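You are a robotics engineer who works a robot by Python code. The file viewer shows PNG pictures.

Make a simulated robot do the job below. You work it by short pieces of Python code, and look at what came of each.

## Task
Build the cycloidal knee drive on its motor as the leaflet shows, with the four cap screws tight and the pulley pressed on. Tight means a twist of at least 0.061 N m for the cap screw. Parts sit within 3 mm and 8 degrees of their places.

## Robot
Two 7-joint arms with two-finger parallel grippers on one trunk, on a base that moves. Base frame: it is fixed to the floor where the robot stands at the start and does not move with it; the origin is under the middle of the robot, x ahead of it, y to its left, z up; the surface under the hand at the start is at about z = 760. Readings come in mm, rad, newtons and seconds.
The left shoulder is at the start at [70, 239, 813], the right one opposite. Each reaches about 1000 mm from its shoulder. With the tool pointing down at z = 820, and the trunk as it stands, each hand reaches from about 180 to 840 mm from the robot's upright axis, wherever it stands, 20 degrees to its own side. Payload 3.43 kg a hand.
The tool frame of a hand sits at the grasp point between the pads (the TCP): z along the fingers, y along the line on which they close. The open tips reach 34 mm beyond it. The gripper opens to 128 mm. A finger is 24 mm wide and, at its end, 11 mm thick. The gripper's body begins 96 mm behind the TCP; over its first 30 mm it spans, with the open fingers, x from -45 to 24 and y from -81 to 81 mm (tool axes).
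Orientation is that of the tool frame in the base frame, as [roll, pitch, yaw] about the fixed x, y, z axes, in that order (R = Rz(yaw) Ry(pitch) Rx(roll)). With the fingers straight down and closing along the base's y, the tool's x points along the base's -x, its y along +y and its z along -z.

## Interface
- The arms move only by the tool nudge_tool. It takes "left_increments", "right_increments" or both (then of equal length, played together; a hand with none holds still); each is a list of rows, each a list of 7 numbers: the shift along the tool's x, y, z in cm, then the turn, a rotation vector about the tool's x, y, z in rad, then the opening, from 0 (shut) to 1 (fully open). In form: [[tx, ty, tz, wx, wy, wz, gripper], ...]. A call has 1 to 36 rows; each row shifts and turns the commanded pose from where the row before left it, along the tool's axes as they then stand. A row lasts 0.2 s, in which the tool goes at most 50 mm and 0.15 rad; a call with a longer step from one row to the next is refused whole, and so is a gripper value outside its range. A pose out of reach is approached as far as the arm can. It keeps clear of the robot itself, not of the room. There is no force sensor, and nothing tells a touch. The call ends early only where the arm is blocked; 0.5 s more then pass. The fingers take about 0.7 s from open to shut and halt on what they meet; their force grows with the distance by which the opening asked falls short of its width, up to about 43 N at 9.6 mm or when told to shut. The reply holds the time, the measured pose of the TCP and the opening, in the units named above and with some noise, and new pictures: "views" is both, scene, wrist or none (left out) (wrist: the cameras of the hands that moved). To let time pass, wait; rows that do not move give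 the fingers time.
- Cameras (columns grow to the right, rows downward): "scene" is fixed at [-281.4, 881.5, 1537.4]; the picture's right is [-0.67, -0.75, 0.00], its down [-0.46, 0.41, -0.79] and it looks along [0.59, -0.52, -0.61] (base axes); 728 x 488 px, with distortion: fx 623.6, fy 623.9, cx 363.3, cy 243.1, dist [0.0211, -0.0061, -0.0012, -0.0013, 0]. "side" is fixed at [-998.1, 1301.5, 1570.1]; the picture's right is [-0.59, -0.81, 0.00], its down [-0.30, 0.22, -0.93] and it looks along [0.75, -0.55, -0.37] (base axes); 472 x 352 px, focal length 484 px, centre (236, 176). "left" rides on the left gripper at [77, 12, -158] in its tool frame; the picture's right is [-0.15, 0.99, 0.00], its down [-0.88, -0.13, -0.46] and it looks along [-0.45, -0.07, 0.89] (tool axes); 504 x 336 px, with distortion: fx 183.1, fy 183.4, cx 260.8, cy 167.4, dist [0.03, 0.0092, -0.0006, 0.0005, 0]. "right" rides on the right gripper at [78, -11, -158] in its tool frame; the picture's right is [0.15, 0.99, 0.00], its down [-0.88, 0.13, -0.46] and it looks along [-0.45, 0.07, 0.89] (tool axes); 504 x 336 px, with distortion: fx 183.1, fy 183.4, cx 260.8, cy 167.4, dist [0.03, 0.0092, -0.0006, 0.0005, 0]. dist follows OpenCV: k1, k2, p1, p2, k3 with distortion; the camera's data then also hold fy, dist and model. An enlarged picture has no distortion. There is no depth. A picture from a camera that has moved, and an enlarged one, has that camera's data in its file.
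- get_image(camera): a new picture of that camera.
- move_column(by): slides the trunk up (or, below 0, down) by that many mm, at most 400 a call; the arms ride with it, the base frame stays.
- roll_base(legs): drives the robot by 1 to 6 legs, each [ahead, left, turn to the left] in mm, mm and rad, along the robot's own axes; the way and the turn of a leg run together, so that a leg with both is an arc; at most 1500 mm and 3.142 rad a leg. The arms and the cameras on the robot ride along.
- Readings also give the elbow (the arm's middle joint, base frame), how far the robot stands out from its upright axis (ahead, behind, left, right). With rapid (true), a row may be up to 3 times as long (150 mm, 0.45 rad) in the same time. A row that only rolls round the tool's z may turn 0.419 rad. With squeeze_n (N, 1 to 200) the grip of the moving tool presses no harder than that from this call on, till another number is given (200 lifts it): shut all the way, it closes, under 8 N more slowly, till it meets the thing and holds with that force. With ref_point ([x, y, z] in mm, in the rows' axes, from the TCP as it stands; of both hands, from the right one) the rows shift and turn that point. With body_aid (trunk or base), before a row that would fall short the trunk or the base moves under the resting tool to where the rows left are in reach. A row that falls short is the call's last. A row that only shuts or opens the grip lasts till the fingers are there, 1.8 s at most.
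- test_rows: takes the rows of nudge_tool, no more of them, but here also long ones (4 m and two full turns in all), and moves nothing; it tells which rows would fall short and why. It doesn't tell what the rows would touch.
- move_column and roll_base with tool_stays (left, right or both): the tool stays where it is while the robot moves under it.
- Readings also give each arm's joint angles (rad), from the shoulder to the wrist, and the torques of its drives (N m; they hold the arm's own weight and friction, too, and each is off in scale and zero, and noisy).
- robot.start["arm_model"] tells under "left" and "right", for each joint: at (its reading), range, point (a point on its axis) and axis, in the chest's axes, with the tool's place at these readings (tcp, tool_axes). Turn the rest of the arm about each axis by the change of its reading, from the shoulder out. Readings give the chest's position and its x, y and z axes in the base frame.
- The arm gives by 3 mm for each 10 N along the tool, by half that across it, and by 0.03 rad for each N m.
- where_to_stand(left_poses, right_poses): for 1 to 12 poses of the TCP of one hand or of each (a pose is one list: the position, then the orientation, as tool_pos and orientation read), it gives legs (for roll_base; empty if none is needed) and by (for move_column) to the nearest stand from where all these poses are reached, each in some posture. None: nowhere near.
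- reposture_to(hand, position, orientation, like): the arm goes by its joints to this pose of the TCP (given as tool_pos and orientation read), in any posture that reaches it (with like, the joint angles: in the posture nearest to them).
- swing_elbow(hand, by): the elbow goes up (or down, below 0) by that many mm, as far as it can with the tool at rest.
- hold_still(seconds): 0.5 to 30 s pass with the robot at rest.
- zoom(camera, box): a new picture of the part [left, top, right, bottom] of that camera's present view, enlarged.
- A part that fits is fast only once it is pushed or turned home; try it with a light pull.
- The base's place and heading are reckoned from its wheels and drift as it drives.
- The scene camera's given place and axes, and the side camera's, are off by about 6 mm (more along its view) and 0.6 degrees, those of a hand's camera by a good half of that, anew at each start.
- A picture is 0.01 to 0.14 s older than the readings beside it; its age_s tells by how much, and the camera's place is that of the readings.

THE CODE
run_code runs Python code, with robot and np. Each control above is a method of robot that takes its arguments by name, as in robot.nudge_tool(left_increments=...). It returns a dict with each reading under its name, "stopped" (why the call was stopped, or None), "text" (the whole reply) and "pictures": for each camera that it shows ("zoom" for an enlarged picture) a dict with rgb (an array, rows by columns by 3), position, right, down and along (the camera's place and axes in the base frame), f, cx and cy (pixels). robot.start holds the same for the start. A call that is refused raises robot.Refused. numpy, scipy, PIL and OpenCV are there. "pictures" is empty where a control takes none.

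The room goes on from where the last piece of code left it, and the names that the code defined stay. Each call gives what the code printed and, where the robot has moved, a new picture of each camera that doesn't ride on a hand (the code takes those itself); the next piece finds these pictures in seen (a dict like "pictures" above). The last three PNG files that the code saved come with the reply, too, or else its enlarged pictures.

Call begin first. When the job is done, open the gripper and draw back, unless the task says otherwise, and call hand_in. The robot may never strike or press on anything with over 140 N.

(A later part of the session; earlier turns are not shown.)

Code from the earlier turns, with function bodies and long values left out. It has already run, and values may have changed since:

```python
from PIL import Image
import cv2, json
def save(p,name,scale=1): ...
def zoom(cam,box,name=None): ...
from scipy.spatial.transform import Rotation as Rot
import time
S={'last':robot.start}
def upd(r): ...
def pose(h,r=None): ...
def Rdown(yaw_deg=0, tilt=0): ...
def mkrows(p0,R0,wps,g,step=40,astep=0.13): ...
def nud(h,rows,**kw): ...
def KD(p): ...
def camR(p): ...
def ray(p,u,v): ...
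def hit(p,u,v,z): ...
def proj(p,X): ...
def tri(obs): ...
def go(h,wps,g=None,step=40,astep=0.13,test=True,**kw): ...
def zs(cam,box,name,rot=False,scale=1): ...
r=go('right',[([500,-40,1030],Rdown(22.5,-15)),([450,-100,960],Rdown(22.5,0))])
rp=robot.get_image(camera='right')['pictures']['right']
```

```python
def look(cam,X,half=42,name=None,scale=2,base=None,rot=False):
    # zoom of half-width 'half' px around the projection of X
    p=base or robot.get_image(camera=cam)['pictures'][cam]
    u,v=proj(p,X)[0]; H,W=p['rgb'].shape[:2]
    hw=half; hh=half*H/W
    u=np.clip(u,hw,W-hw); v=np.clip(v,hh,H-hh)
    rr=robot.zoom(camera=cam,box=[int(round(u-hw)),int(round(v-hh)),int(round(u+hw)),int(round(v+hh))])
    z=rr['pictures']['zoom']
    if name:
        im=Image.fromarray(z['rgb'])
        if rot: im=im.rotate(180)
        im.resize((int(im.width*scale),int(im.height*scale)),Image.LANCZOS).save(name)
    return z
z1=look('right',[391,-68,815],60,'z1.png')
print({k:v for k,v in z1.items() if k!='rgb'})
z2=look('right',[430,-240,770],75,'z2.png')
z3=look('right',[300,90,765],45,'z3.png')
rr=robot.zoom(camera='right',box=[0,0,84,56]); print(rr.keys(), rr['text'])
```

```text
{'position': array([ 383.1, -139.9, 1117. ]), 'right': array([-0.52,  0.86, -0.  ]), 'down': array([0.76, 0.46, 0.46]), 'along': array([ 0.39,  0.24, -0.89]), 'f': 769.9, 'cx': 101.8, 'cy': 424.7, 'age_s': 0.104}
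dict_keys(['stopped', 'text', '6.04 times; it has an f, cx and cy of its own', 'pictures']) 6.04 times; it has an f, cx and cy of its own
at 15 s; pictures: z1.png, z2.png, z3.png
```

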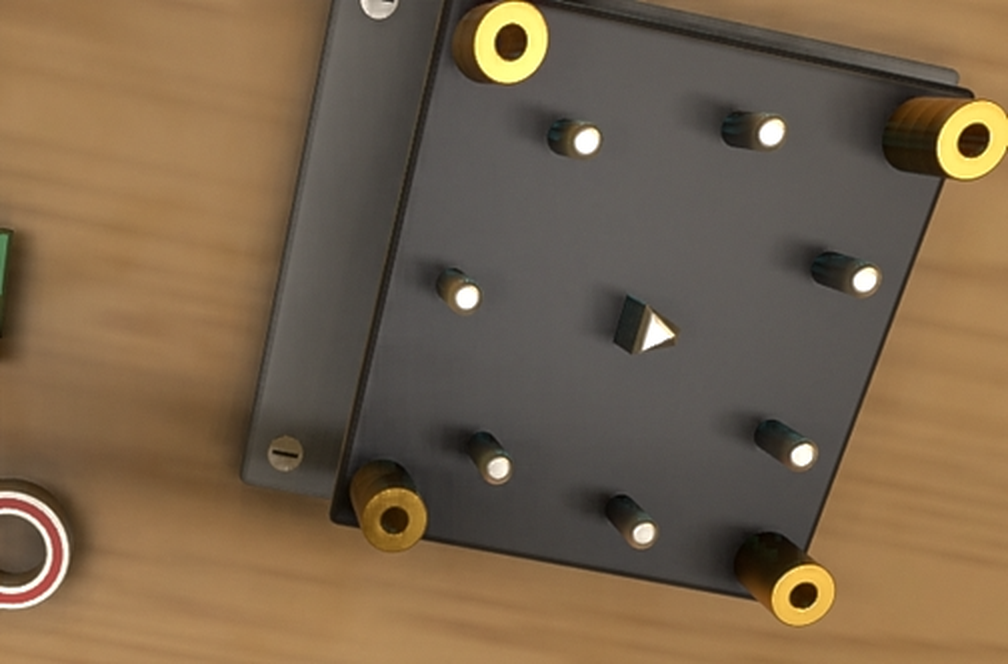

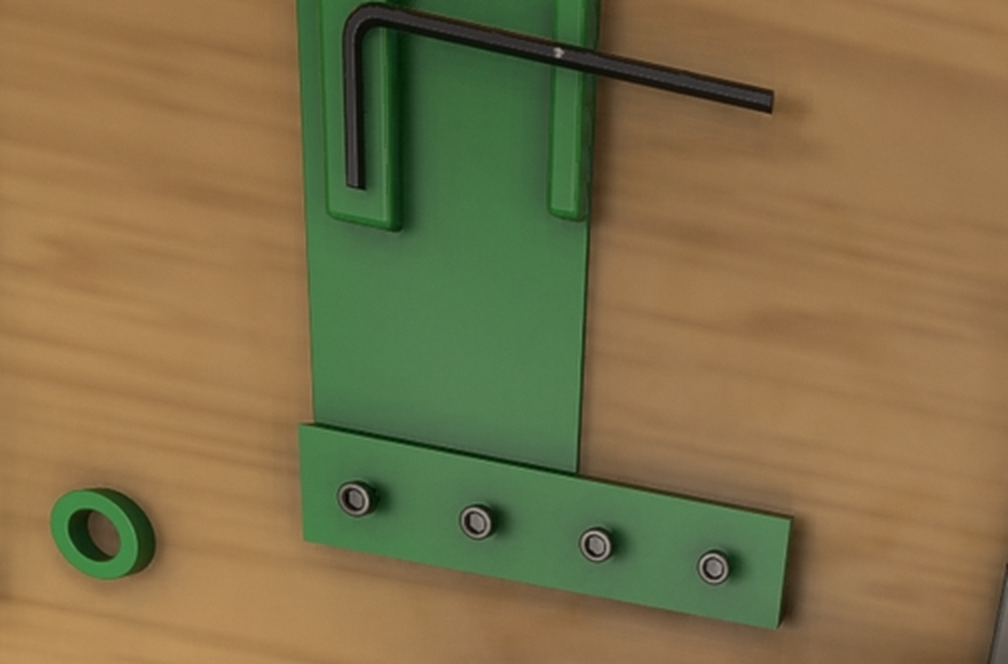

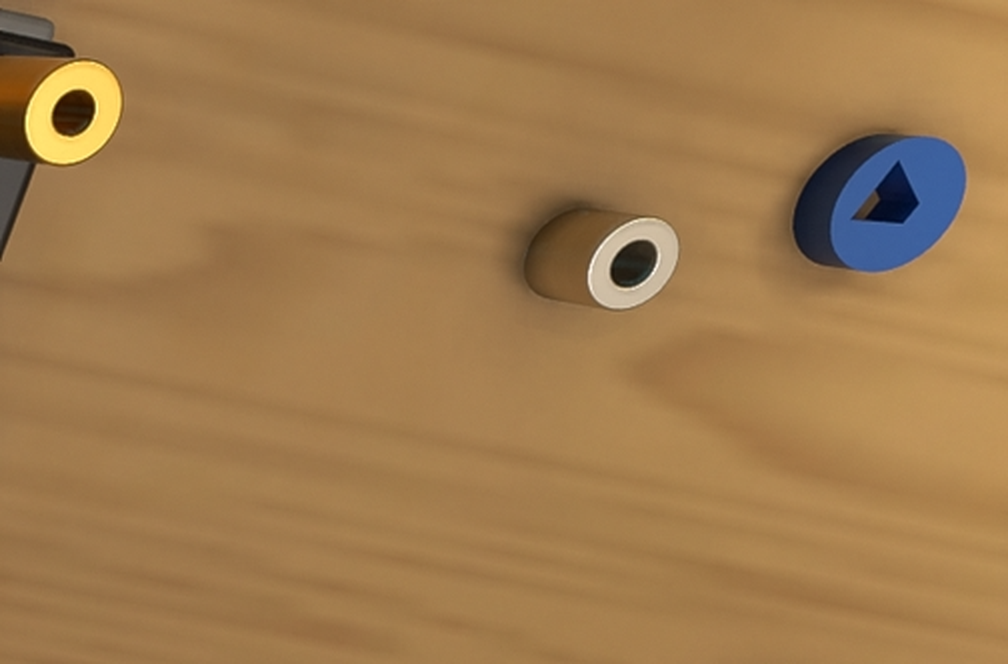

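```python
def mont(ims,name,cols=3,scale=1):
    ims=[Image.fromarray(i) if isinstance(i,np.ndarray) else i for i in ims]
    w=max(i.width for i in ims); h=max(i.height for i in ims)
    rows=(len(ims)+cols-1)//cols
    M=Image.new('RGB',(w*cols,h*rows))
    for k,i in enumerate(ims): M.paste(i,((k%cols)*w,(k//cols)*h))
    if scale!=1: M=M.resize((int(M.width*scale),int(M.height*scale)),Image.LANCZOS)
    M.save(name)
sp=robot.get_image(camera='scene')['pictures']['scene']
ims=[]
for (u,v) in [(120,330),(80,387),(134,423),(302,388),(416,421),(474,250),(502,96),(363,466),(210,410)]:
    z=zoom('scene',[max(0,u-60),min(v-40,408),max(0,u-60)+120,min(v-40,408)+80])
    uv=proj(z,hit(sp,u,v,765))[0].astype(int)
    a=np.pad(z['rgb'],((150,150),(150,150),(0,0)))
    ims.append(a[uv[1]:uv[1]+300,uv[0]:uv[0]+300])
mont(ims,'m.png',3)
print(hit(sp,502,96,765))
```

```text
[ 707.96 -535.43  765.  ]
at 15 s; pictures: m.png
```

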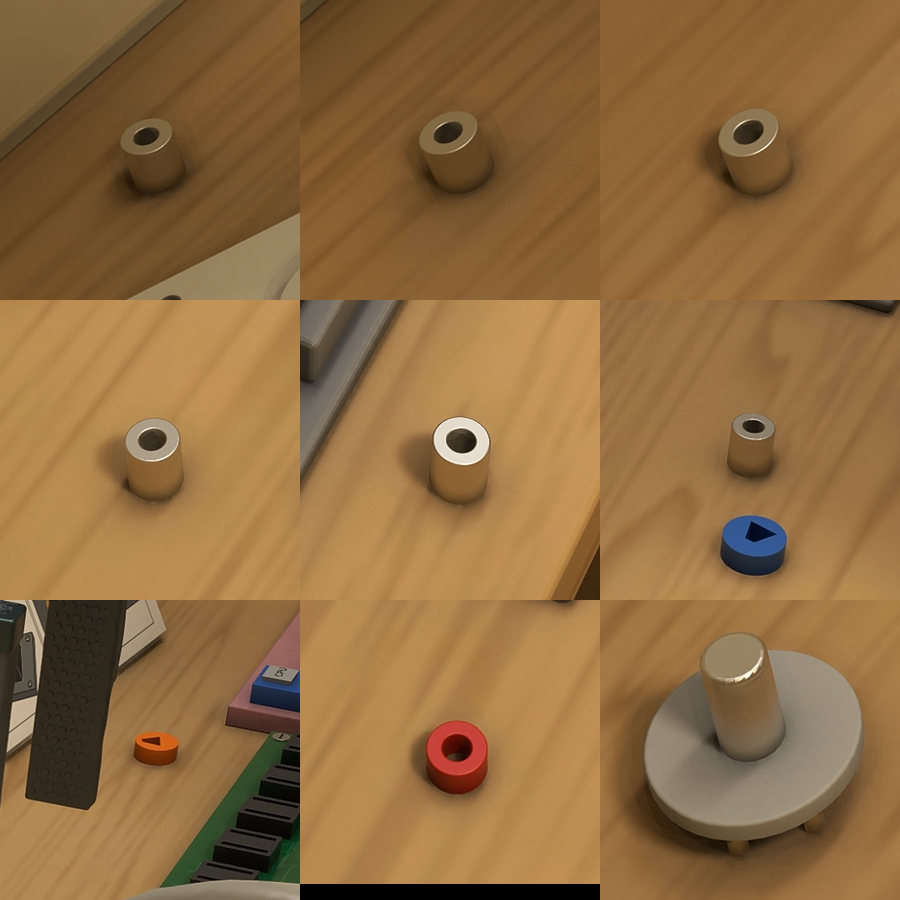

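```python
def rd(h,r=None):
    r=r or S['last']; return np.array(r[h+'_tool_pos']),np.array(r[h+'_orientation'])
print(rd('right'))
for d in [[0,0,0],[0,0,0],[.05,0,0],[.05,0,0],[.05,0,0],[.05,0,0],[-.05,0,0],[-.05,0,0],[-.05,0,0],[-.05,0,0],[0,.1,0],[0,.1,0],[0,-.1,0],[0,-.1,0],[0,0,.1],[0,0,.1],[0,0,-.1],[0,0,-.1]]:
    p0,R0=pose('right')
    r=nud('right',[[*d,0,0,0,1.0]])
    p1,R1=pose('right')
    print(d,R0.T@(p1-p0),p1,r['right_orientation'],r['t'])
for i in range(6):
    q=robot.zoom(camera='right',box=[0,0,84,56])['pictures']['zoom']; print(q['position'],np.array(q['along'])*1000,np.array(q['right'])*1000)
```

```text
(array([ 450.9, -100.7,  958.6]), array([-3.14,  0.  , -2.75]))
[0, 0, 0] [ 0.06 -0.41  0.2 ] [ 451.  -101.1  958.4] [-3.141, 0.001, -2.745] 15.5
[0, 0, 0] [-0.08  0.18 -0.  ] [ 451.  -100.9  958.4] [-3.141, 0.001, -2.745] 15.8
[0.05, 0, 0] [0.87 0.26 0.8 ] [ 450.1 -101.   957.6] [-3.141, 0.001, -2.745] 16.5
[0.05, 0, 0] [ 0.05  0.13 -0.1 ] [ 450.  -100.9  957.7] [-3.141, 0.001, -2.745] 16.7
[0.05, 0, 0] [ 0.47 -0.35 -0.3 ] [ 449.7 -101.4  958. ] [-3.141, 0.001, -2.745] 17.2
[0.05, 0, 0] [ 1.01  0.42 -1.1 ] [ 448.6 -101.4  959.1] [-3.141, 0.001, -2.745] 17.6
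[-0.05, 0, 0] [-0.17  0.15  0.4 ] [ 448.7 -101.2  958.7] [-3.141, 0.001, -2.745] 18.1
[-0.05, 0, 0] [-0.48  0.12  1.2 ] [ 449.1 -100.9  957.5] [-3.141, 0.001, -2.745] 18.6
[-0.05, 0, 0] [-0.45  0.03 -0.2 ] [ 449.5 -100.7  957.7] [-3.141, 0.001, -2.745] 18.9
[-0.05, 0, 0] [-0.13  0.05 -0.1 ] [ 449.6 -100.6  957.8] [-3.141, 0.001, -2.745] 19.2
[0, 0.1, 0] [-0.34  1.59  0.2 ] [449.3 -99.  957.6] [-3.141, 0.001, -2.745] 19.8
[0, 0.1, 0] [-0.12  0.28 -2.3 ] [449.3 -98.7 959.9] [-3.141, 0.001, -2.745] 20.2
[0, -0.1, 0] [ 0.24 -1.09  0.  ] [449.5 -99.8 959.9] [-3.141, 0.001, -2.745] 20.7
[0, -0.1, 0] [ 0.08 -1.48  1.9 ] [ 450.  -101.2  958. ] [-3.141, 0.003, -2.745] 21.3
[0, 0, 0.1] [-1.01  1.64  0.6 ] [450.3 -99.3 957.4] [-3.141, 0.001, -2.745] 22.3
[0, 0, 0.1] [ 1.29 -0.76  0.8 ] [ 449.4 -100.5  956.6] [3.141, 0.001, -2.743] 22.8
[0, 0, -0.1] [ 0.42  1.59 -0.6 ] [448.4 -99.2 957.2] [-3.141, 0.001, -2.745] 24.1
[0, 0, -0.1] [-0.17 -1.92 -0.6 ] [ 449.3 -100.9  957.8] [-3.141, 0.001, -2.745] 24.4
[ 382.3 -139.6 1116.2] [ 389.9  235.7 -890.2] [-517.6  855.6   -0.1]
[ 382.3 -139.6 1116.2] [ 389.9  235.7 -890.2] [-517.6  855.6   -0.1]
[ 382.3 -139.6 1116.2] [ 389.9  235.7 -890.2] [-517.6  855.6   -0.1]
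[ 382.3 -139.6 1116.2] [ 389.9  235.7 -890.2] [-517.6  855.6   -0.1]
[ 382.3 -139.6 1116.2] [ 389.9  235.7 -890.2] [-517.6  855.6   -0.1]
[ 382.3 -139.6 1116.2] [ 389.9  235.7 -890.2] [-517.6  855.6   -0.1]
at 24 s; pictures: scene, side, 076_zoom.png, 077_zoom.png, 078_zoom.png
```

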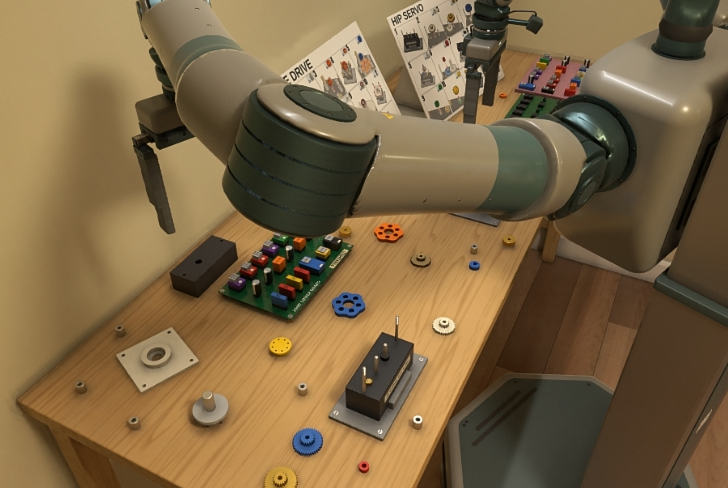

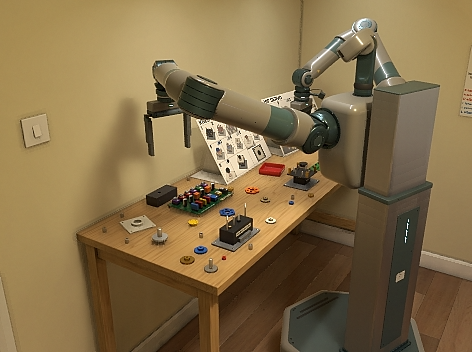

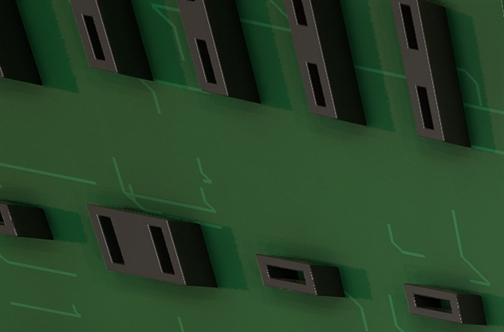

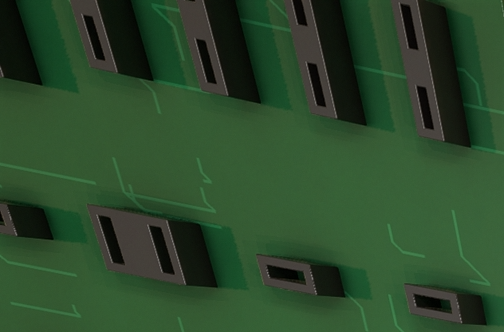

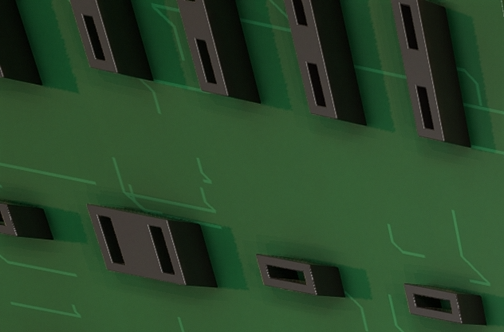

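```python
t0=time.time()
def rect(p,c,half=20,res=0.1,z=None,normal=None):
    # top view (x up->? ) image: columns = +X, rows = -Y  (as seen from above, X right, Y up)
    n=int(round(2*half/res))+1
    xs=c[0]+np.linspace(-half,half,n); ys=c[1]+np.linspace(half,-half,n)
    X,Y=np.meshgrid(xs,ys); P=np.stack([X,Y,np.full_like(X,c[2])],-1).reshape(-1,3)
    Xc=(P-p['position'])@camR(p)
    x=Xc[:,0]/Xc[:,2]; y=Xc[:,1]/Xc[:,2]
    K,D=KD(p)
    if np.any(D):
        r2=x*x+y*y; k=1+D[0]*r2+D[1]*r2*r2
        x,y=x*k+2*D[2]*x*y+D[3]*(r2+2*x*x), y*k+D[2]*(r2+2*y*y)+2*D[3]*x*y
    u=(K[0,0]*x+K[0,2]).reshape(n,n).astype(np.float32); v=(K[1,1]*y+K[1,2]).reshape(n,n).astype(np.float32)
    return cv2.remap(p['rgb'],u,v,cv2.INTER_CUBIC)
so=[hit(z1,u/2,v/2,830) for u,v in [(511,42),(972,141),(803,596),(394,519)]]
print(so)
CAL={'right':[],'left':[]}
def snap(h,pts,half=42):
    r=upd(robot.hold_still(seconds=0.5))
    b=robot.get_image(camera=h)['pictures'][h]
    zs_=[]
    for X in pts:
        u,v=proj(b,X)[0]
        if 5<u<499 and 5<v<331: zs_.append(look(h,X,half,base=b))
        else: zs_.append(None)
    return dict(base=b,z=zs_,pose=pose(h))
MC=np.mean(so,0)
ims=[]
for (dx,dy,z,yaw,tilt) in [(0,0,960,22,0),(0,0,900,22,0),(0,0,900,60,0),(0,0,900,110,0),(-30,0,930,150,0),(0,0,900,-20,0),(40,30,930,0,0)]:
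    r=go('right',[([MC[0]+dx,MC[1]+dy,z],Rdown(yaw,tilt))],astep=0.13)
    if r is None: continue
    print(r['right_tool_pos'],r['right_orientation'],r['right_joint angles'])
    c=snap('right',so); CAL['right'].append(c); ims.append(c['base']['rgb'])
mont(ims,'m.png',3)
print(time.time()-t0)
```

```text
[array([354.46, -98.  , 830.  ]), array([326.06, -22.31, 830.  ]), array([401.9 ,   6.64, 830.  ]), array([430.33, -69.44, 830.  ])]
[377.7, -44.5, 961.4] [-3.141, 0.0, -2.762] [2.33, 0.264, -2.091, 2.335, -1.134, 0.918, -1.799]
[379.7, -47.0, 900.2] [-3.141, -0.004, -2.755] [2.236, 0.201, -2.196, 2.356, -1.333, 0.819, -1.681]
[377.1, -45.3, 899.3] [-3.139, 0.007, -2.093] [2.183, 0.236, -2.133, 2.367, -1.377, 0.892, -2.297]
TEST: right hand would fall short: row 7 (row 7: joint 7 at its end (1 is at the shoulder); short by 1.0 mm and 0.087 rad; another posture of the arm reaches the last pose; with body_aid the robot looks for a place from which the rows are in reach)
TEST: right hand would fall short: row 8, 9, 10, 11, 12, 13 (row 8: joint 6, 7 at its end (1 is at the shoulder); short by 1.0 mm and 0.07 rad; another posture of the arm reaches the last pose; with body_aid the robot looks for a place from which the rows are in reach)
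[379.4, -44.4, 899.8] [-3.135, 0.003, 2.793] [2.316, 0.133, -2.274, 2.354, -1.278, 0.707, -0.984]
[417.9, -15.1, 930.7] [-3.14, 0.002, -3.136] [2.264, 0.175, -2.15, 2.199, -1.155, 0.883, -1.477]
36.38254523277283
at 35 s; pictures: scene, side, m.png
```

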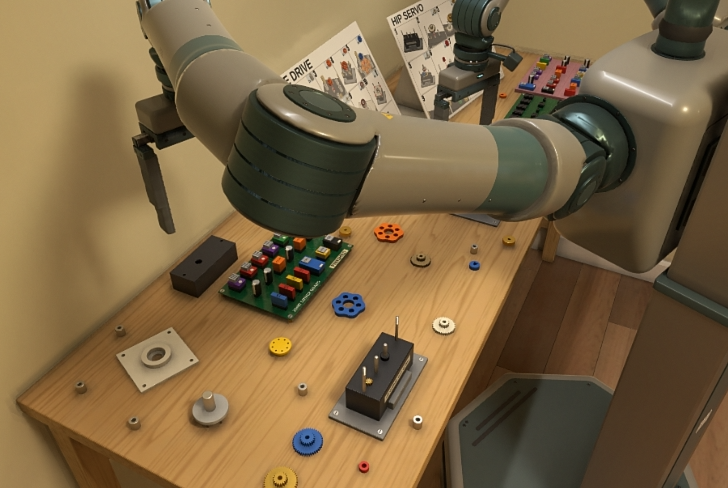

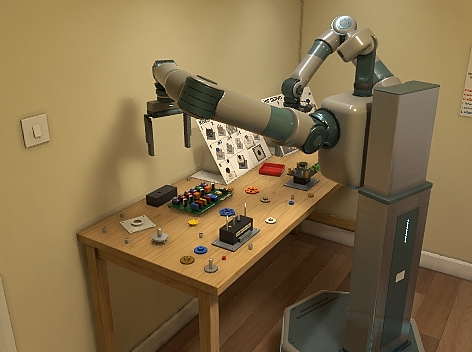

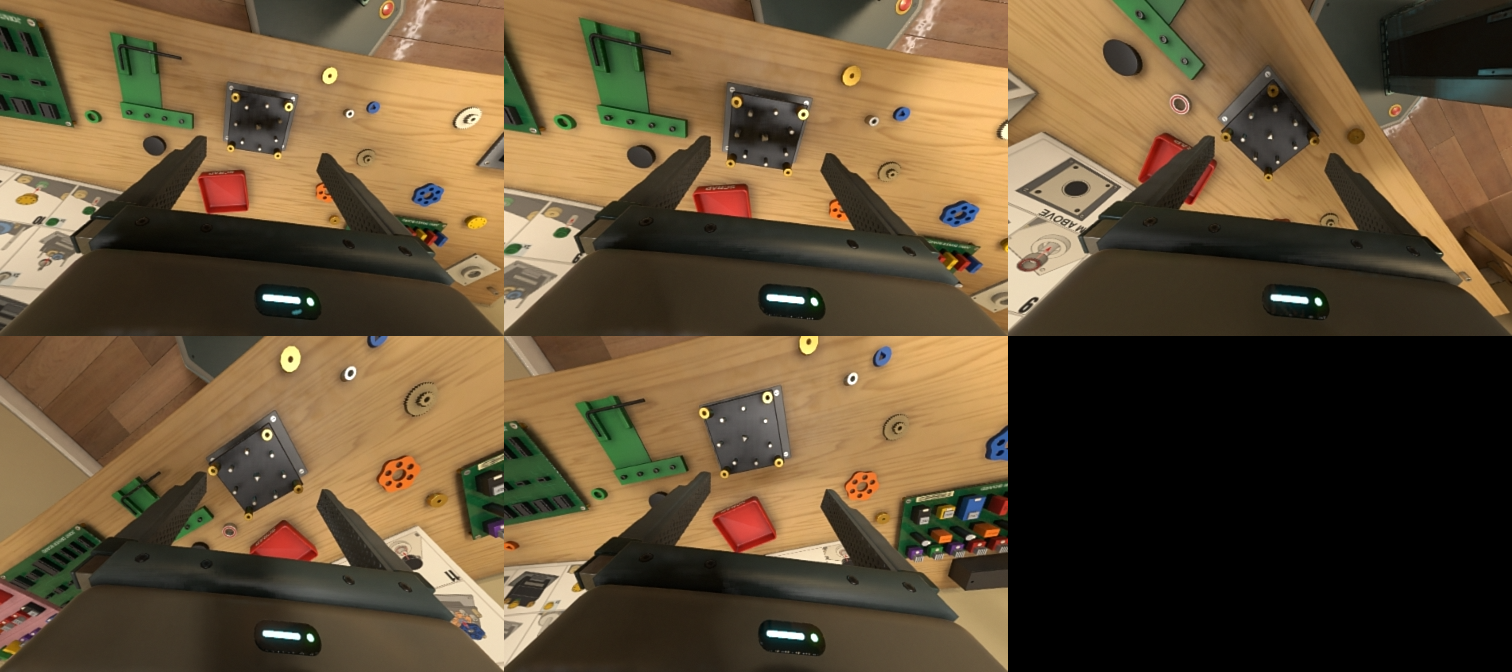

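```python
ims=[]
for (dx,dy,z,yaw,tilt) in [(0,0,900,-65,0),(0,0,900,-110,0),(-20,20,930,-155,0),(0,0,890,-200,0),(0,0,900,-110,-20),(-20,40,900,-60,15)]:
    r=go('right',[([MC[0]+dx,MC[1]+dy,z],Rdown(yaw,tilt))],astep=0.13)
    if r is None: continue
    print(r['right_tool_pos'],r['right_orientation'],r['right_joint angles'])
    c=snap('right',so); CAL['right'].append(c); ims.append(c['base']['rgb'])
mont(ims,'m.png',3)
ims=[]
for k in range(4):
    for c in CAL['right']:
        ims.append(rect(c['z'][k],so[k],14,0.2) if c['z'][k] else np.zeros((141,141,3),np.uint8))
mont(ims,'m2.png',len(CAL['right']))
```

```text
[378.2, -48.4, 900.2] [3.136, -0.001, 2.002] [2.318, 0.141, -2.276, 2.37, -1.3, 0.702, -0.175]
[378.4, -44.8, 900.0] [-3.138, 0.002, 1.225] [2.321, 0.131, -2.285, 2.358, -1.276, 0.691, 0.581]
[358.6, -25.2, 930.2] [-3.139, 0.005, 0.436] [2.473, 0.037, -2.286, 2.365, -1.058, 0.592, 1.258]
[377.8, -44.4, 891.5] [3.141, -0.006, -0.349] [2.531, -0.143, -2.545, 2.368, -0.934, 0.293, 1.834]
[377.5, -46.9, 897.9] [-3.136, 0.344, 1.22] [2.19, 0.031, -2.171, 2.162, -1.03, 1.101, 0.456]
[358.4, -4.8, 900.8] [-3.141, -0.259, 2.091] [2.026, 0.342, -2.007, 2.356, -1.368, 0.831, -0.243]
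at 52 s; pictures: scene, side, m.png, m2.png
```

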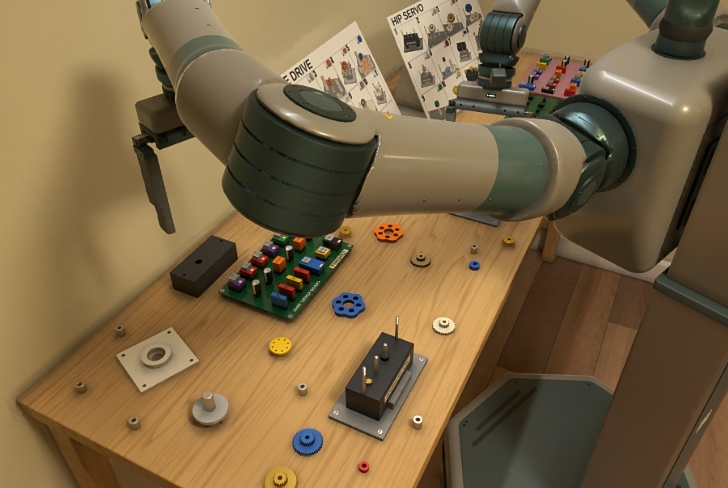

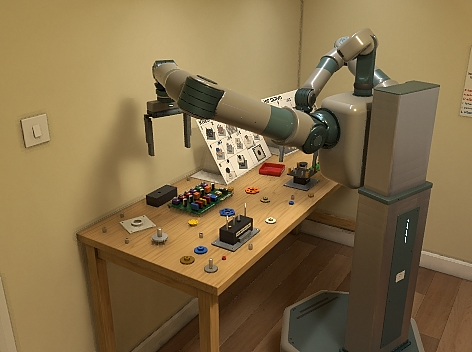

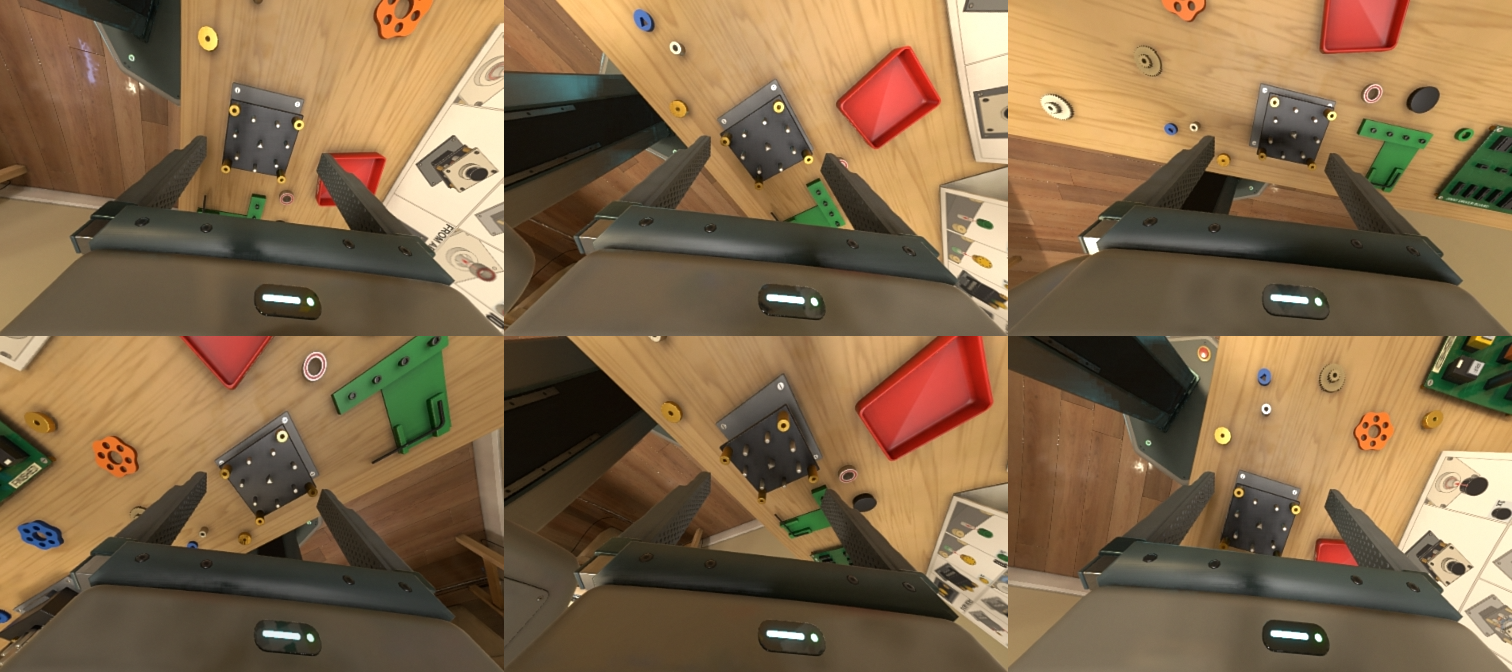

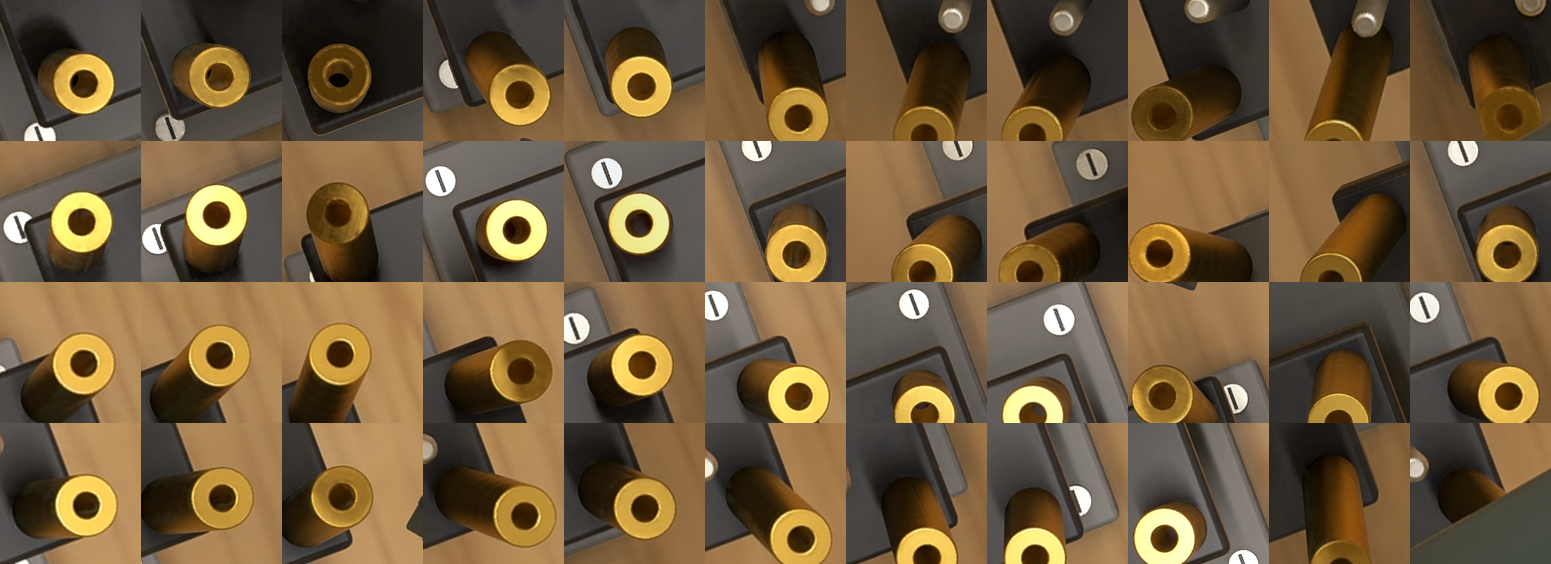

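```python
from scipy.optimize import least_squares, minimize
from scipy import ndimage as ndi
def findc(p,c,radii,search=6,res=0.1,arc=None,rtol=0.35,dbg=None,free=True,cap=25):
    """find concentric horizontal circles (radii list) near c (3D); returns centre 3D (at z of c), radii, score"""
    half=search+max(radii)+1.5
    im=rect(p,c,half,res).astype(np.float32)
    sig=max(1.0,0.6*np.linalg.norm(np.array(c)-p['position'])/p['f']/res)
    g=cv2.GaussianBlur(im,(0,0),sig)
    gx=cv2.Sobel(g,cv2.CV_32F,1,0,ksize=3)/8*sig; gy=cv2.Sobel(g,cv2.CV_32F,0,1,ksize=3)/8*sig
    n=im.shape[0]; m=(n-1)/2
    A=(gx*gx).sum(2);B=(gx*gy).sum(2);C=(gy*gy).sum(2)
    th=np.deg2rad(np.arange(0,360,5.)) if arc is None else np.deg2rad(np.arange(arc[0],arc[1],4.))
    ns=int(search/res); sc=np.zeros((2*ns+1,2*ns+1),np.float32)
    for t in th:
        cx,cy=np.cos(t),-np.sin(t)
        rad=np.sqrt(np.maximum(A*cx*cx+2*B*cx*cy+C*cy*cy,0)); tan=np.sqrt(np.maximum(A*cy*cy-2*B*cx*cy+C*cx*cx,0))
        e=np.tanh(np.maximum(rad-tan,0)/ (cap/4))
        for r in radii:
            x0=int(round(m+r/res*cx))-ns; y0=int(round(m+r/res*cy))-ns
            sc+=e[y0:y0+2*ns+1,x0:x0+2*ns+1]
    sc/=len(th)*len(radii)
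    iy,ix=np.unravel_index(sc.argmax(),sc.shape)
    ctr=np.array([m+ix-ns,m+iy-ns],float); rr=np.array(radii,float)/res
    for it in range(3):
        pts=[]
        for k,r in enumerate(rr):
            d=np.arange(-rtol/res,rtol/res+0.01,0.25)
            for t in th:
                cx,cy=np.cos(t),-np.sin(t)
                xs=ctr[0]+(r+d)*cx; ys=ctr[1]+(r+d)*cy
                a,b,cc=[ndi.map_coordinates(Q,[ys,xs],order=1) for Q in (A,B,C)]
                e=np.sqrt(np.maximum(a*cx*cx+2*b*cx*cy+cc*cy*cy,0))
                j=e.argmax()
                if 0<j<len(d)-1 and e[j]>1.2:
                    pts.append((xs[j],ys[j],k,min(e[j],8)/8))
        pts=np.array(pts)
        if len(pts)<8: break
        ks=pts[:,2].astype(int)
        def f(q):
            R_=q[2:] if free else np.array(radii)/res
            return np.r_[(np.hypot(pts[:,0]-q[0],pts[:,1]-q[1])-R_[ks])*pts[:,3],0.05*(q[2:]-np.array(radii)/res)]
        q=least_squares(f,np.r_[ctr,rr],loss='cauchy',f_scale=0.07/res).x
        ctr=q[:2]; rr=q[2:]
    out=np.array([c[0]+(ctr[0]-m)*res,c[1]-(ctr[1]-m)*res,c[2]])
    if dbg is not None:
        v=np.ascontiguousarray(im.astype(np.uint8))
        for r in rr:
            for t in th[::2]: cv2.circle(v,(int(round(ctr[0]+r*np.cos(t))),int(round(ctr[1]-r*np.sin(t)))),1,(0,255,0),-1)
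        dbg.append(cv2.resize(v,(300,300),interpolation=cv2.INTER_AREA))
    return out,rr*res,float(sc.max())
so=[hit(z1,u/2,v/2,843)+[0,-3,0] for u,v in [(511,42),(972,141),(803,596),(394,519)]]
dbg=[];OBS={'right':[],'left':[]}
for k in range(4):
    for i,c in enumerate(CAL['right']):
        z=c['z'][k]
        o,rr,s=findc(z,so[k],[2.3,5.7],search=9,dbg=dbg,rtol=0.45)
        print(k,i,o,rr,round(s,2))
        if s>0.3: OBS['right'].append((i,k,z,proj(z,o)[0]))
mont(dbg,'m2.png',11,0.5)
```

```text
0 0 [355.05 -99.9  843.  ] [2.67 5.7 ] 0.99
0 1 [353.56 -98.53 843.  ] [2.67 5.62] 0.89
0 2 [351.65 -99.87 843.  ] [2.46 5.86] 0.92
0 3 [356.49 -98.52 843.  ] [2.67 5.67] 0.93
0 4 [354.98 -97.44 843.  ] [2.65 5.7 ] 0.97
0 5 [ 357.64 -100.26  843.  ] [2.6  5.67] 0.99
0 6 [ 358.2  -103.16  843.  ] [2.52 5.83] 0.93
0 7 [ 353.04 -104.71  843.  ] [2.56 5.86] 0.97
0 8 [ 353.52 -104.39  843.  ] [2.56 5.84] 0.7
0 9 [ 357.21 -101.37  843.  ] [2.47 5.91] 0.91
0 10 [ 358.77 -100.69  843.  ] [2.47 5.85] 0.68
1 0 [327.51 -27.09 843.  ] [2.64 5.73] 0.99
1 1 [326.29 -26.62 843.  ] [2.61 5.66] 0.98
1 2 [324.56 -28.11 843.  ] [2.56 5.81] 0.84
1 3 [329.12 -26.06 843.  ] [2.65 5.66] 0.99
1 4 [327.55 -24.76 843.  ] [2.65 5.69] 0.99
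1 5 [330.48 -28.1  843.  ] [2.64 5.65] 0.94
1 6 [331.09 -31.   843.  ] [2.58 5.73] 0.94
1 7 [325.56 -32.14 843.  ] [2.58 5.98] 0.93
1 8 [326.25 -32.49 843.  ] [2.6  5.59] 0.97
1 9 [330.2  -29.17 843.  ] [2.53 5.86] 0.88
1 10 [331.42 -28.38 843.  ] [2.63 5.68] 0.96
2 0 [400.33   0.44 843.  ] [2.59 5.72] 1.0
2 1 [398.31   0.73 843.  ] [2.56 5.68] 1.0
2 2 [396.51  -0.87 843.  ] [2.56 5.65] 1.0
2 3 [401.54   1.23 843.  ] [2.55 5.85] 0.95
2 4 [400.18   2.62 843.  ] [2.65 5.71] 0.97
2 5 [402.41  -0.95 843.  ] [2.62 5.65] 0.96
2 6 [403.07  -3.77 843.  ] [2.65 5.63] 0.87
2 7 [398.27  -4.76 843.  ] [2.64 5.7 ] 0.98
2 8 [398.19  -5.54 843.  ] [2.61 5.67] 0.83
2 9 [402.34  -1.95 843.  ] [2.63 5.65] 0.89
2 10 [403.49  -1.06 843.  ] [2.62 5.66] 0.97
3 0 [427.96 -72.38 843.  ] [2.59 5.72] 1.0
3 1 [425.66 -71.29 843.  ] [2.58 5.66] 0.99
3 2 [423.75 -72.86 843.  ] [2.57 5.85] 0.97
3 3 [429.06 -71.28 843.  ] [2.58 5.97] 0.99
3 4 [427.69 -70.1  843.  ] [2.62 5.7 ] 1.0
3 5 [429.63 -73.04 843.  ] [2.58 5.64] 1.0
3 6 [430.28 -75.8  843.  ] [2.6  5.63] 1.0
3 7 [425.67 -77.25 843.  ] [2.62 5.69] 1.0
3 8 [425.32 -77.37 843.  ] [2.6  5.65] 0.98
3 9 [429.31 -74.09 843.  ] [2.52 5.63] 0.92
3 10 [420.27 -67.21 843.  ] [2.79 5.68] 0.24
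at 52 s; pictures: m2.png
```

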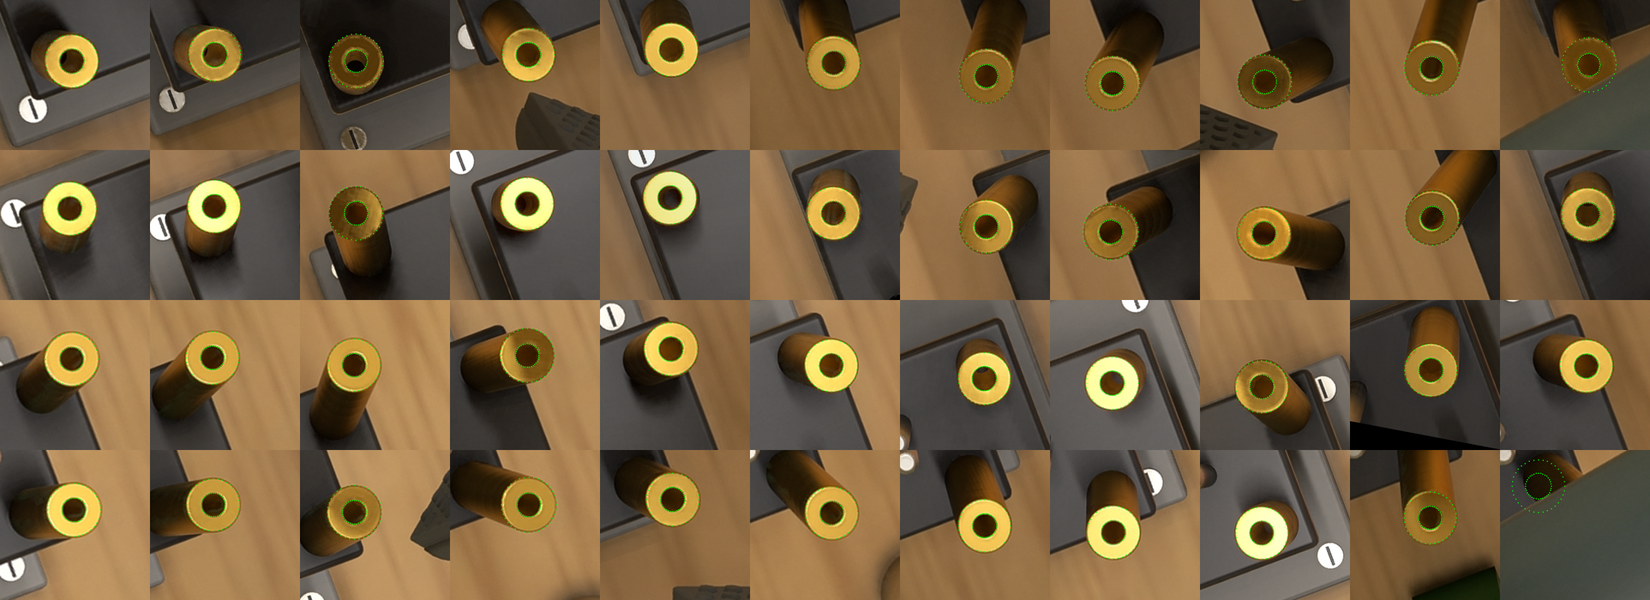

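```python
def orth(M):
    U,_,V=np.linalg.svd(M); return U@V
def corr(p,x):
    R=orth(camR(p)); q=dict(p)
    q['position']=np.array(p['position'])+R@x[:3]
    R2=R@Rot.from_rotvec(x[3:6]).as_matrix()
    q['right'],q['down'],q['along']=R2.T
    if len(x)>6:
        q['f']=p['f']*(1+x[6])
        if 'fy' in p: q['fy']=p['fy']*(1+x[6])
    return q
def pj(p,X):
    Xc=(np.array(X)-p['position'])@camR(p); return np.array([p['f']*Xc[0]/Xc[2]+p['cx'],p['f']*Xc[1]/Xc[2]+p['cy']]),Xc[2]
def resid(x,obs):
    P=x[6:].reshape(-1,3); out=[]
    for i,k,z,uv in obs:
        q=corr(z,x[:6]); w,d=pj(q,P[k]); out+=list((w-uv)*d/z['f'])
    return np.array(out)
x0=np.r_[np.zeros(6),np.ravel(so)]
sol=least_squares(lambda x:np.r_[resid(x,OBS['right']),x[:3]/10,x[3:6]/0.02],x0)
print(sol.x[:3],np.rad2deg(sol.x[3:6])); P=sol.x[6:].reshape(-1,3); print(P)
print([np.linalg.norm(P[i]-P[(i+1)%4]) for i in range(4)])
e=resid(sol.x,OBS['right']).reshape(-1,2); print(e.std(0))
for i in range(len(CAL['right'])):
    ee=np.array([e[j] for j,o in enumerate(OBS['right']) if o[0]==i]); print(i,ee.mean(0),ee.std(0))
for c in CAL['right']:
    p,R=c['pose']; b=c['base']; print(R.T@(b['position']-p),R.T@b['along']*1000,R.T@b['right']*1000)
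```

```text
[-7.8  -0.77  0.01] [0.53 1.06 0.09]
[[ 354.18 -103.11  836.46]
 [ 325.88  -29.3   836.59]
 [ 399.59   -1.1   837.02]
 [ 427.75  -74.93  836.73]]
[np.float64(79.04901285523535), np.float64(78.91201996802147), np.float64(79.01764982002439), np.float64(78.78636624063287)]
[0.62 0.51]
0 [ 0.8  -0.01] [0.2 0.1]
1 [0.2  0.15] [0.14 0.12]
2 [0.18 0.43] [0.04 0.26]
3 [-0.32 -0.55] [0.13 0.1 ]
4 [-0.77  0.75] [0.19 0.24]
5 [-0.18  0.27] [0.1  0.17]
6 [-0.78  0.11] [0.14 0.1 ]
7 [ 0.48 -1.  ] [0.27 0.21]
8 [0.18 0.28] [0.15 0.24]
9 [ 0.93 -0.04] [0.19 0.07]
10 [-0.99 -0.52] [0.06 0.3 ]
[  76.58  -12.22 -159.38] [-451.75   66.31  889.69] [148.11 988.98   1.53]
[  77.39  -10.95 -158.09] [-452.71   68.17  888.96] [147.81 989.02  -0.59]
[  76.5   -11.85 -159.03] [-448.78   65.69  891.22] [146.36 989.21   0.79]
[  78.04   -9.96 -160.11] [-451.41   65.48  890.01] [146.59 989.14   1.56]
[  79.34  -10.41 -159.94] [-451.09   65.69  890.1 ] [144.17 989.62  -0.06]
[  80.18  -10.84 -158.18] [-450.73   66.22  890.13] [146.79 989.21   0.78]
[  78.44  -11.19 -158.72] [-450.43   67.69  890.27] [145.96 989.29  -1.35]
[  76.04  -14.04 -159.85] [-447.98   68.87  891.38] [147.26 989.12  -2.3 ]
[  77.51  -11.17 -157.44] [-449.27   64.81  891.06] [145.   989.47   1.26]
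[  77.78  -11.74 -159.73] [-450.81   65.42  890.27] [145.14 989.45   0.79]
[  76.79  -10.76 -158.86] [-450.55   66.29  890.35] [145.84 989.34   0.16]
at 52 s; pictures: none, as the robot has not moved
```

```python
XC={'right':sol.x[:6].copy(),'left':np.zeros(6)}
SO=P.copy(); MC=SO.mean(0)
r=go('right',[([MC[0],MC[1],900],Rdown(-20,0))])
print(r['t'],r['right_tool_pos'],r['right_orientation'],r['right_joint angles'],r['chest position'])
b=robot.get_image(camera='right')['pictures']['right']
for i in range(10):
    z=look('right',SO[1],42,base=b); zc=corr(z,XC['right'])
    o,rr,s=findc(zc,SO[1],[2.6,5.7],search=3)
    print('   cam',z['position'],np.array(z['along'])*1000,'err',o-SO[1],z['age_s'])
    r=upd(robot.hold_still(seconds=0.5 if i<7 else 2))
    print(r['t'],r['right_tool_pos'],r['right_orientation'],r['right_joint angles'],r['chest position'],r['chest axes'][2])
```

```text
53.5 [377.1, -53.7, 899.1] [-3.135, 0.001, 2.793] [2.075, 0.307, -2.019, 2.377, -1.408, 1.047, -0.878] [4.0, 1.5, 1112.1]
   cam [ 300.5  -36.2 1058.5] [ 448.4  -96.6 -888.7] err [ 1.77 -1.06  0.  ] 0.107
54.0 [377.1, -53.7, 899.1] [-3.135, 0.003, 2.794] [2.075, 0.307, -2.019, 2.377, -1.408, 1.047, -0.876] [4.0, 1.5, 1112.1] [0.0028, 0.0017, 1.0]
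   cam [ 300.4  -36.  1058.4] [ 448.7  -97.6 -888.4] err [ 1.67 -0.47  0.  ] 0.117
54.5 [377.0, -53.6, 899.1] [-3.134, 0.002, 2.793] [2.075, 0.307, -2.019, 2.377, -1.408, 1.047, -0.876] [4.0, 1.5, 1112.1] [0.0028, 0.0018, 1.0]
   cam [ 300.4  -35.9 1058.4] [ 448.6  -97.6 -888.4] err [ 1.66 -0.47  0.  ] 0.094
55.0 [377.0, -53.6, 899.0] [-3.134, 0.002, 2.793] [2.075, 0.307, -2.019, 2.377, -1.408, 1.047, -0.876] [4.0, 1.6, 1112.1] [0.0028, 0.0018, 1.0]
   cam [ 300.4  -35.9 1058.4] [ 448.5  -97.6 -888.5] err [ 1.65 -0.47  0.  ] 0.104
55.5 [377.0, -53.6, 899.0] [-3.134, 0.002, 2.793] [2.075, 0.307, -2.019, 2.377, -1.408, 1.047, -0.876] [4.0, 1.6, 1112.1] [0.0028, 0.0018, 1.0]
   cam [ 300.4  -36.  1058.4] [ 448.5  -97.6 -888.5] err [ 1.65 -0.56  0.  ] 0.115
56.0 [377.0, -53.6, 899.0] [-3.134, 0.002, 2.793] [2.075, 0.307, -2.019, 2.377, -1.408, 1.047, -0.876] [4.0, 1.6, 1112.1] [0.0028, 0.0018, 1.0]
   cam [ 300.4  -36.  1058.4] [ 448.5  -97.5 -888.5] err [ 1.64 -0.55  0.  ] 0.092
56.5 [377.0, -53.6, 899.1] [-3.134, 0.002, 2.793] [2.075, 0.307, -2.019, 2.377, -1.408, 1.047, -0.876] [4.0, 1.6, 1112.1] [0.0028, 0.0018, 1.0]
   cam [ 300.4  -36.  1058.4] [ 448.5  -97.5 -888.5] err [ 1.63 -0.55  0.  ] 0.102
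57.0 [377.0, -53.6, 899.1] [-3.134, 0.002, 2.793] [2.075, 0.307, -2.019, 2.377, -1.408, 1.047, -0.876] [4.0, 1.6, 1112.1] [0.0028, 0.0018, 1.0]
   cam [ 300.4  -36.  1058.4] [ 448.5  -97.5 -888.5] err [ 1.64 -0.56  0.  ] 0.112
59.0 [377.0, -53.6, 899.0] [-3.134, 0.002, 2.793] [2.075, 0.307, -2.019, 2.377, -1.408, 1.047, -0.876] [4.0, 1.6, 1112.1] [0.0028, 0.0018, 1.0]
   cam [ 300.4  -36.  1058.4] [ 448.5  -97.6 -888.5] err [ 1.64 -0.55  0.  ] 0.113
61.0 [377.0, -53.6, 899.0] [-3.134, 0.002, 2.793] [2.075, 0.307, -2.019, 2.377, -1.408, 1.047, -0.876] [4.0, 1.6, 1112.1] [0.0028, 0.0018, 1.0]
   cam [ 300.4  -36.  1058.4] [ 448.5  -97.6 -888.5] err [ 1.64 -0.56  0.  ] 0.114
63.0 [377.0, -53.6, 899.1] [-3.134, 0.002, 2.793] [2.075, 0.307, -2.019, 2.377, -1.408, 1.047, -0.876] [4.0, 1.6, 1112.1] [0.0028, 0.0018, 1.0]
at 63 s; pictures: scene, side, 189_zoom.png, 191_zoom.png, 193_zoom.png
```

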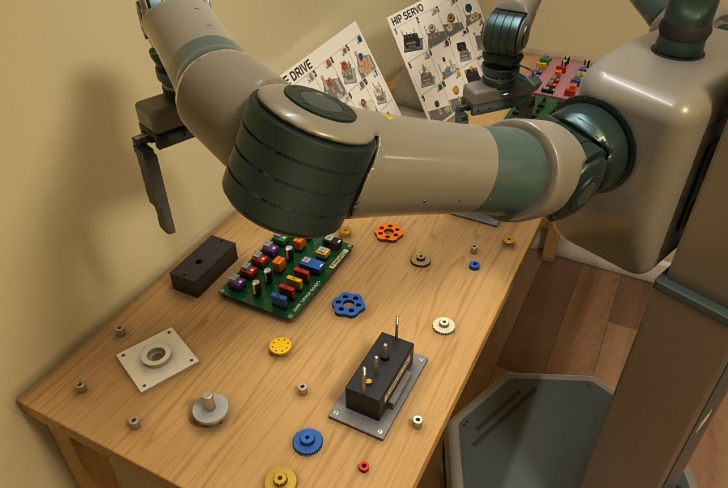

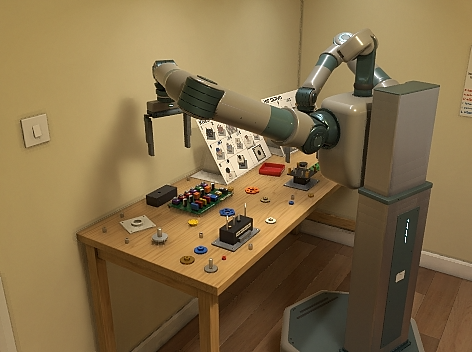

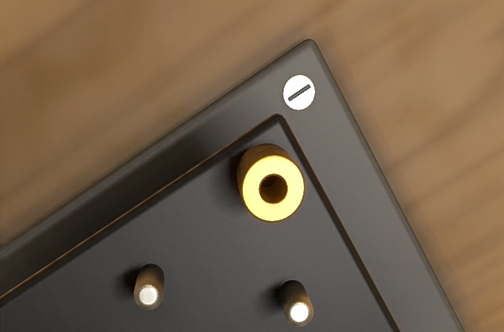

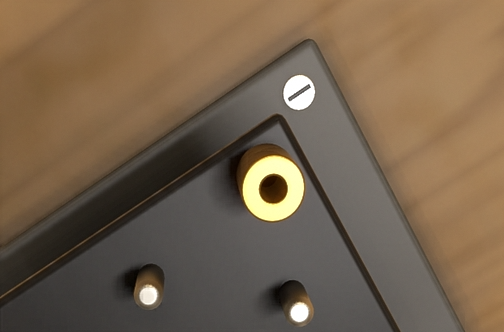

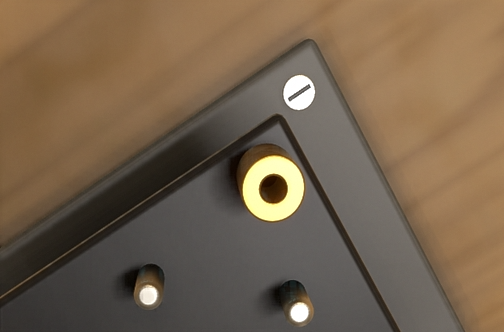

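```python
def wcorr(p,y,c0):
    # world-frame correction: rotate about c0 by y[3:6], shift y[:3]
    q=dict(p); Rw=Rot.from_rotvec(y[3:6]).as_matrix()
    q['position']=c0+Rw@(np.array(p['position'])-c0)+y[:3]
    R2=Rw@camR(p); q['right'],q['down'],q['along']=R2.T
    return q
def locz(z,feats,dbg=None,search=3.5,minsc=0.55):
    """z: mount-corrected zoom pictures (list), feats: list of (centre,radii). returns world correction"""
    obs=[]
    for (c,radii) in feats:
        for q in z:
            uv,d=pj(q,c); H,W=q['rgb'].shape[:2]; mg=max(radii)*q['f']/d
            if not(mg<uv[0]<W-mg and mg<uv[1]<H-mg): continue
            o,rr,s=findc(q,c,radii,search=search,res=0.12,dbg=dbg)
            if s>minsc: obs.append((q,c,pj(q,o)[0]))
            break
    c0=np.mean([o[1] for o in obs],0)
    def f(y):
        out=[]
        for q,c,uv in obs:
            w,d=pj(wcorr(q,y,c0),c); out+=list((w-uv)*d/q['f']/0.07)
        return np.r_[out,y[:3]/2.0,y[3:5]/0.003,y[5]/0.005]
    s=least_squares(f,np.zeros(6),loss='soft_l1')
    return s.x,c0,len(obs),np.sqrt(np.mean(s.fun[:-6]**2))*0.07
def track(h,b):
    z=corr(look(h,MC,85,base=b),XC[h])
    y,c0,n,e=locz([z],[(c,[2.6,5.7]) for c in SO])
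    q=wcorr(z,y,c0)
    T=q['position']+camR(q)@np.array([0,0,200.])
    Tr=z['position']+camR(z)@np.array([0,0,200.])
    return T,Tr,n,e
b=robot.get_image(camera='right')['pictures']['right']
T0,Tr0,n,e=track('right',b); p0,R0=pose('right'); cum=np.zeros(3)
for d in [[.05,0,0]]*4+[[-.05,0,0]]*4+[[0,.05,0]]*4+[[0,-.05,0]]*4+[[0,0,.1]]*4+[[0,0,-.1]]*4:
    r=nud('right',[[*d,0,0,0,1.0],[0,0,0,0,0,0,1.]]); cum+=np.array(d)*10
    T,Tr,n,e=track('right',b)
    print(cum,'true',R0.T@(T-T0),'camread',R0.T@(Tr-Tr0),'tcp',R0.T@(pose('right')[0]-p0),n,round(e,2),r['t'])
save(b,'r.png')
```

```text
[0.5 0.  0. ] true [ 0.29  0.21 -0.06] camread [ 1.79  1.34 -0.01] tcp [ 1.06  0.57 -0.11] 4 0.04 63.7
[1. 0. 0.] true [ 0.27  0.56 -0.54] camread [ 1.51  1.44 -0.31] tcp [ 0.74  0.58 -0.41] 4 0.05 64.2
[1.5 0.  0. ] true [ 0.65  0.36 -0.64] camread [ 2.54 -0.75  0.83] tcp [ 0.76 -1.14 -1.39] 4 0.04 64.9
[2. 0. 0.] true [ 1.29  0.2  -0.93] camread [ 2.74 -0.79  0.73] tcp [ 0.98 -1.11 -1.49] 4 0.04 65.3
[1.5 0.  0. ] true [ 1.28  0.23 -0.9 ] camread [ 2.74 -0.79  0.73] tcp [ 0.98 -1.11 -1.49] 4 0.04 65.8
[1. 0. 0.] true [ 1.27  0.43 -0.63] camread [ 2.5  -0.6   1.34] tcp [ 0.83 -0.95 -0.89] 4 0.05 66.3
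[0.5 0.  0. ] true [ 0.27  0.43 -0.54] camread [ 2.27  0.55 -0.73] tcp [-0.32  0.   -0.7 ] 4 0.04 66.8
[0. 0. 0.] true [-0.28  0.4  -0.52] camread [ 1.95  0.75 -0.27] tcp [-0.69  0.14 -0.3 ] 4 0.04 67.5
[0.  0.5 0. ] true [-0.43  0.64 -0.2 ] camread [ 1.9   0.49 -0.49] tcp [0.14 0.38 0.1 ] 4 0.04 67.9
[0. 1. 0.] true [-0.2   1.   -0.73] camread [ 2.73  0.83 -0.38] tcp [ 0.55  0.64 -0.91] 4 0.05 68.6
[0.  1.5 0. ] true [-0.33  2.19 -0.39] camread [ 1.21  3.64 -0.34] tcp [-0.16  2.18 -0.62] 4 0.04 69.0
[0. 2. 0.] true [-0.36  2.49 -0.28] camread [ 1.25  3.75 -0.15] tcp [-0.16  2.18 -0.52] 4 0.05 69.5
[0.  1.5 0. ] true [-0.41  2.12 -0.2 ] camread [ 1.42  3.05 -0.44] tcp [-0.05  1.61 -0.71] 4 0.04 70.2
[0. 1. 0.] true [-0.28  1.51 -0.27] camread [1.35 0.96 1.32] tcp [-0.37  0.45 -0.1 ] 4 0.04 70.7
[0.  0.5 0. ] true [-0.17  0.93  0.21] camread [1.45 0.8  1.54] tcp [-0.31  0.33  0.1 ] 4 0.04 71.1
[0. 0. 0.] true [-0.16  0.97  0.21] camread [1.46 0.79 1.55] tcp [-0.31  0.33  0.1 ] 4 0.04 71.6
[0. 0. 1.] true [-0.03  1.06  0.06] camread [1.45 0.81 1.55] tcp [-0.31  0.32 -0.  ] 4 0.05 72.1
[0. 0. 2.] true [-0.3   1.13  0.65] camread [0.85 1.79 1.53] tcp [0.44 0.91 0.89] 4 0.05 72.6
[0. 0. 3.] true [-0.26  0.67  1.84] camread [1.97 0.54 2.03] tcp [0.48 0.17 2.9 ] 4 0.04 73.2
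[0. 0. 4.] true [-0.1   0.54  2.59] camread [0.78 0.07 3.18] tcp [ 0.16 -1.31  2.91] 4 0.04 73.7
[0. 0. 3.] true [-0.31  0.31  2.15] camread [ 0.71 -1.13  3.21] tcp [ 0.47 -0.47  2.3 ] 4 0.05 74.3
[0. 0. 2.] true [-0.25  0.05  1.71] camread [ 0.65 -1.13  2.93] tcp [ 0.37 -0.44  2.  ] 4 0.05 74.8
[0. 0. 1.] true [-0.74  0.27  0.47] camread [ 0.59 -1.53  0.96] tcp [-0.45 -0.37 -0.7 ] 4 0.04 75.3
[0. 0. 0.] true [-0.59 -0.06 -1.02] camread [ 0.02 -1.17 -0.69] tcp [ 0.01  0.31 -0.8 ] 4 0.05 75.9
at 76 s; pictures: scene, side, r.png
```

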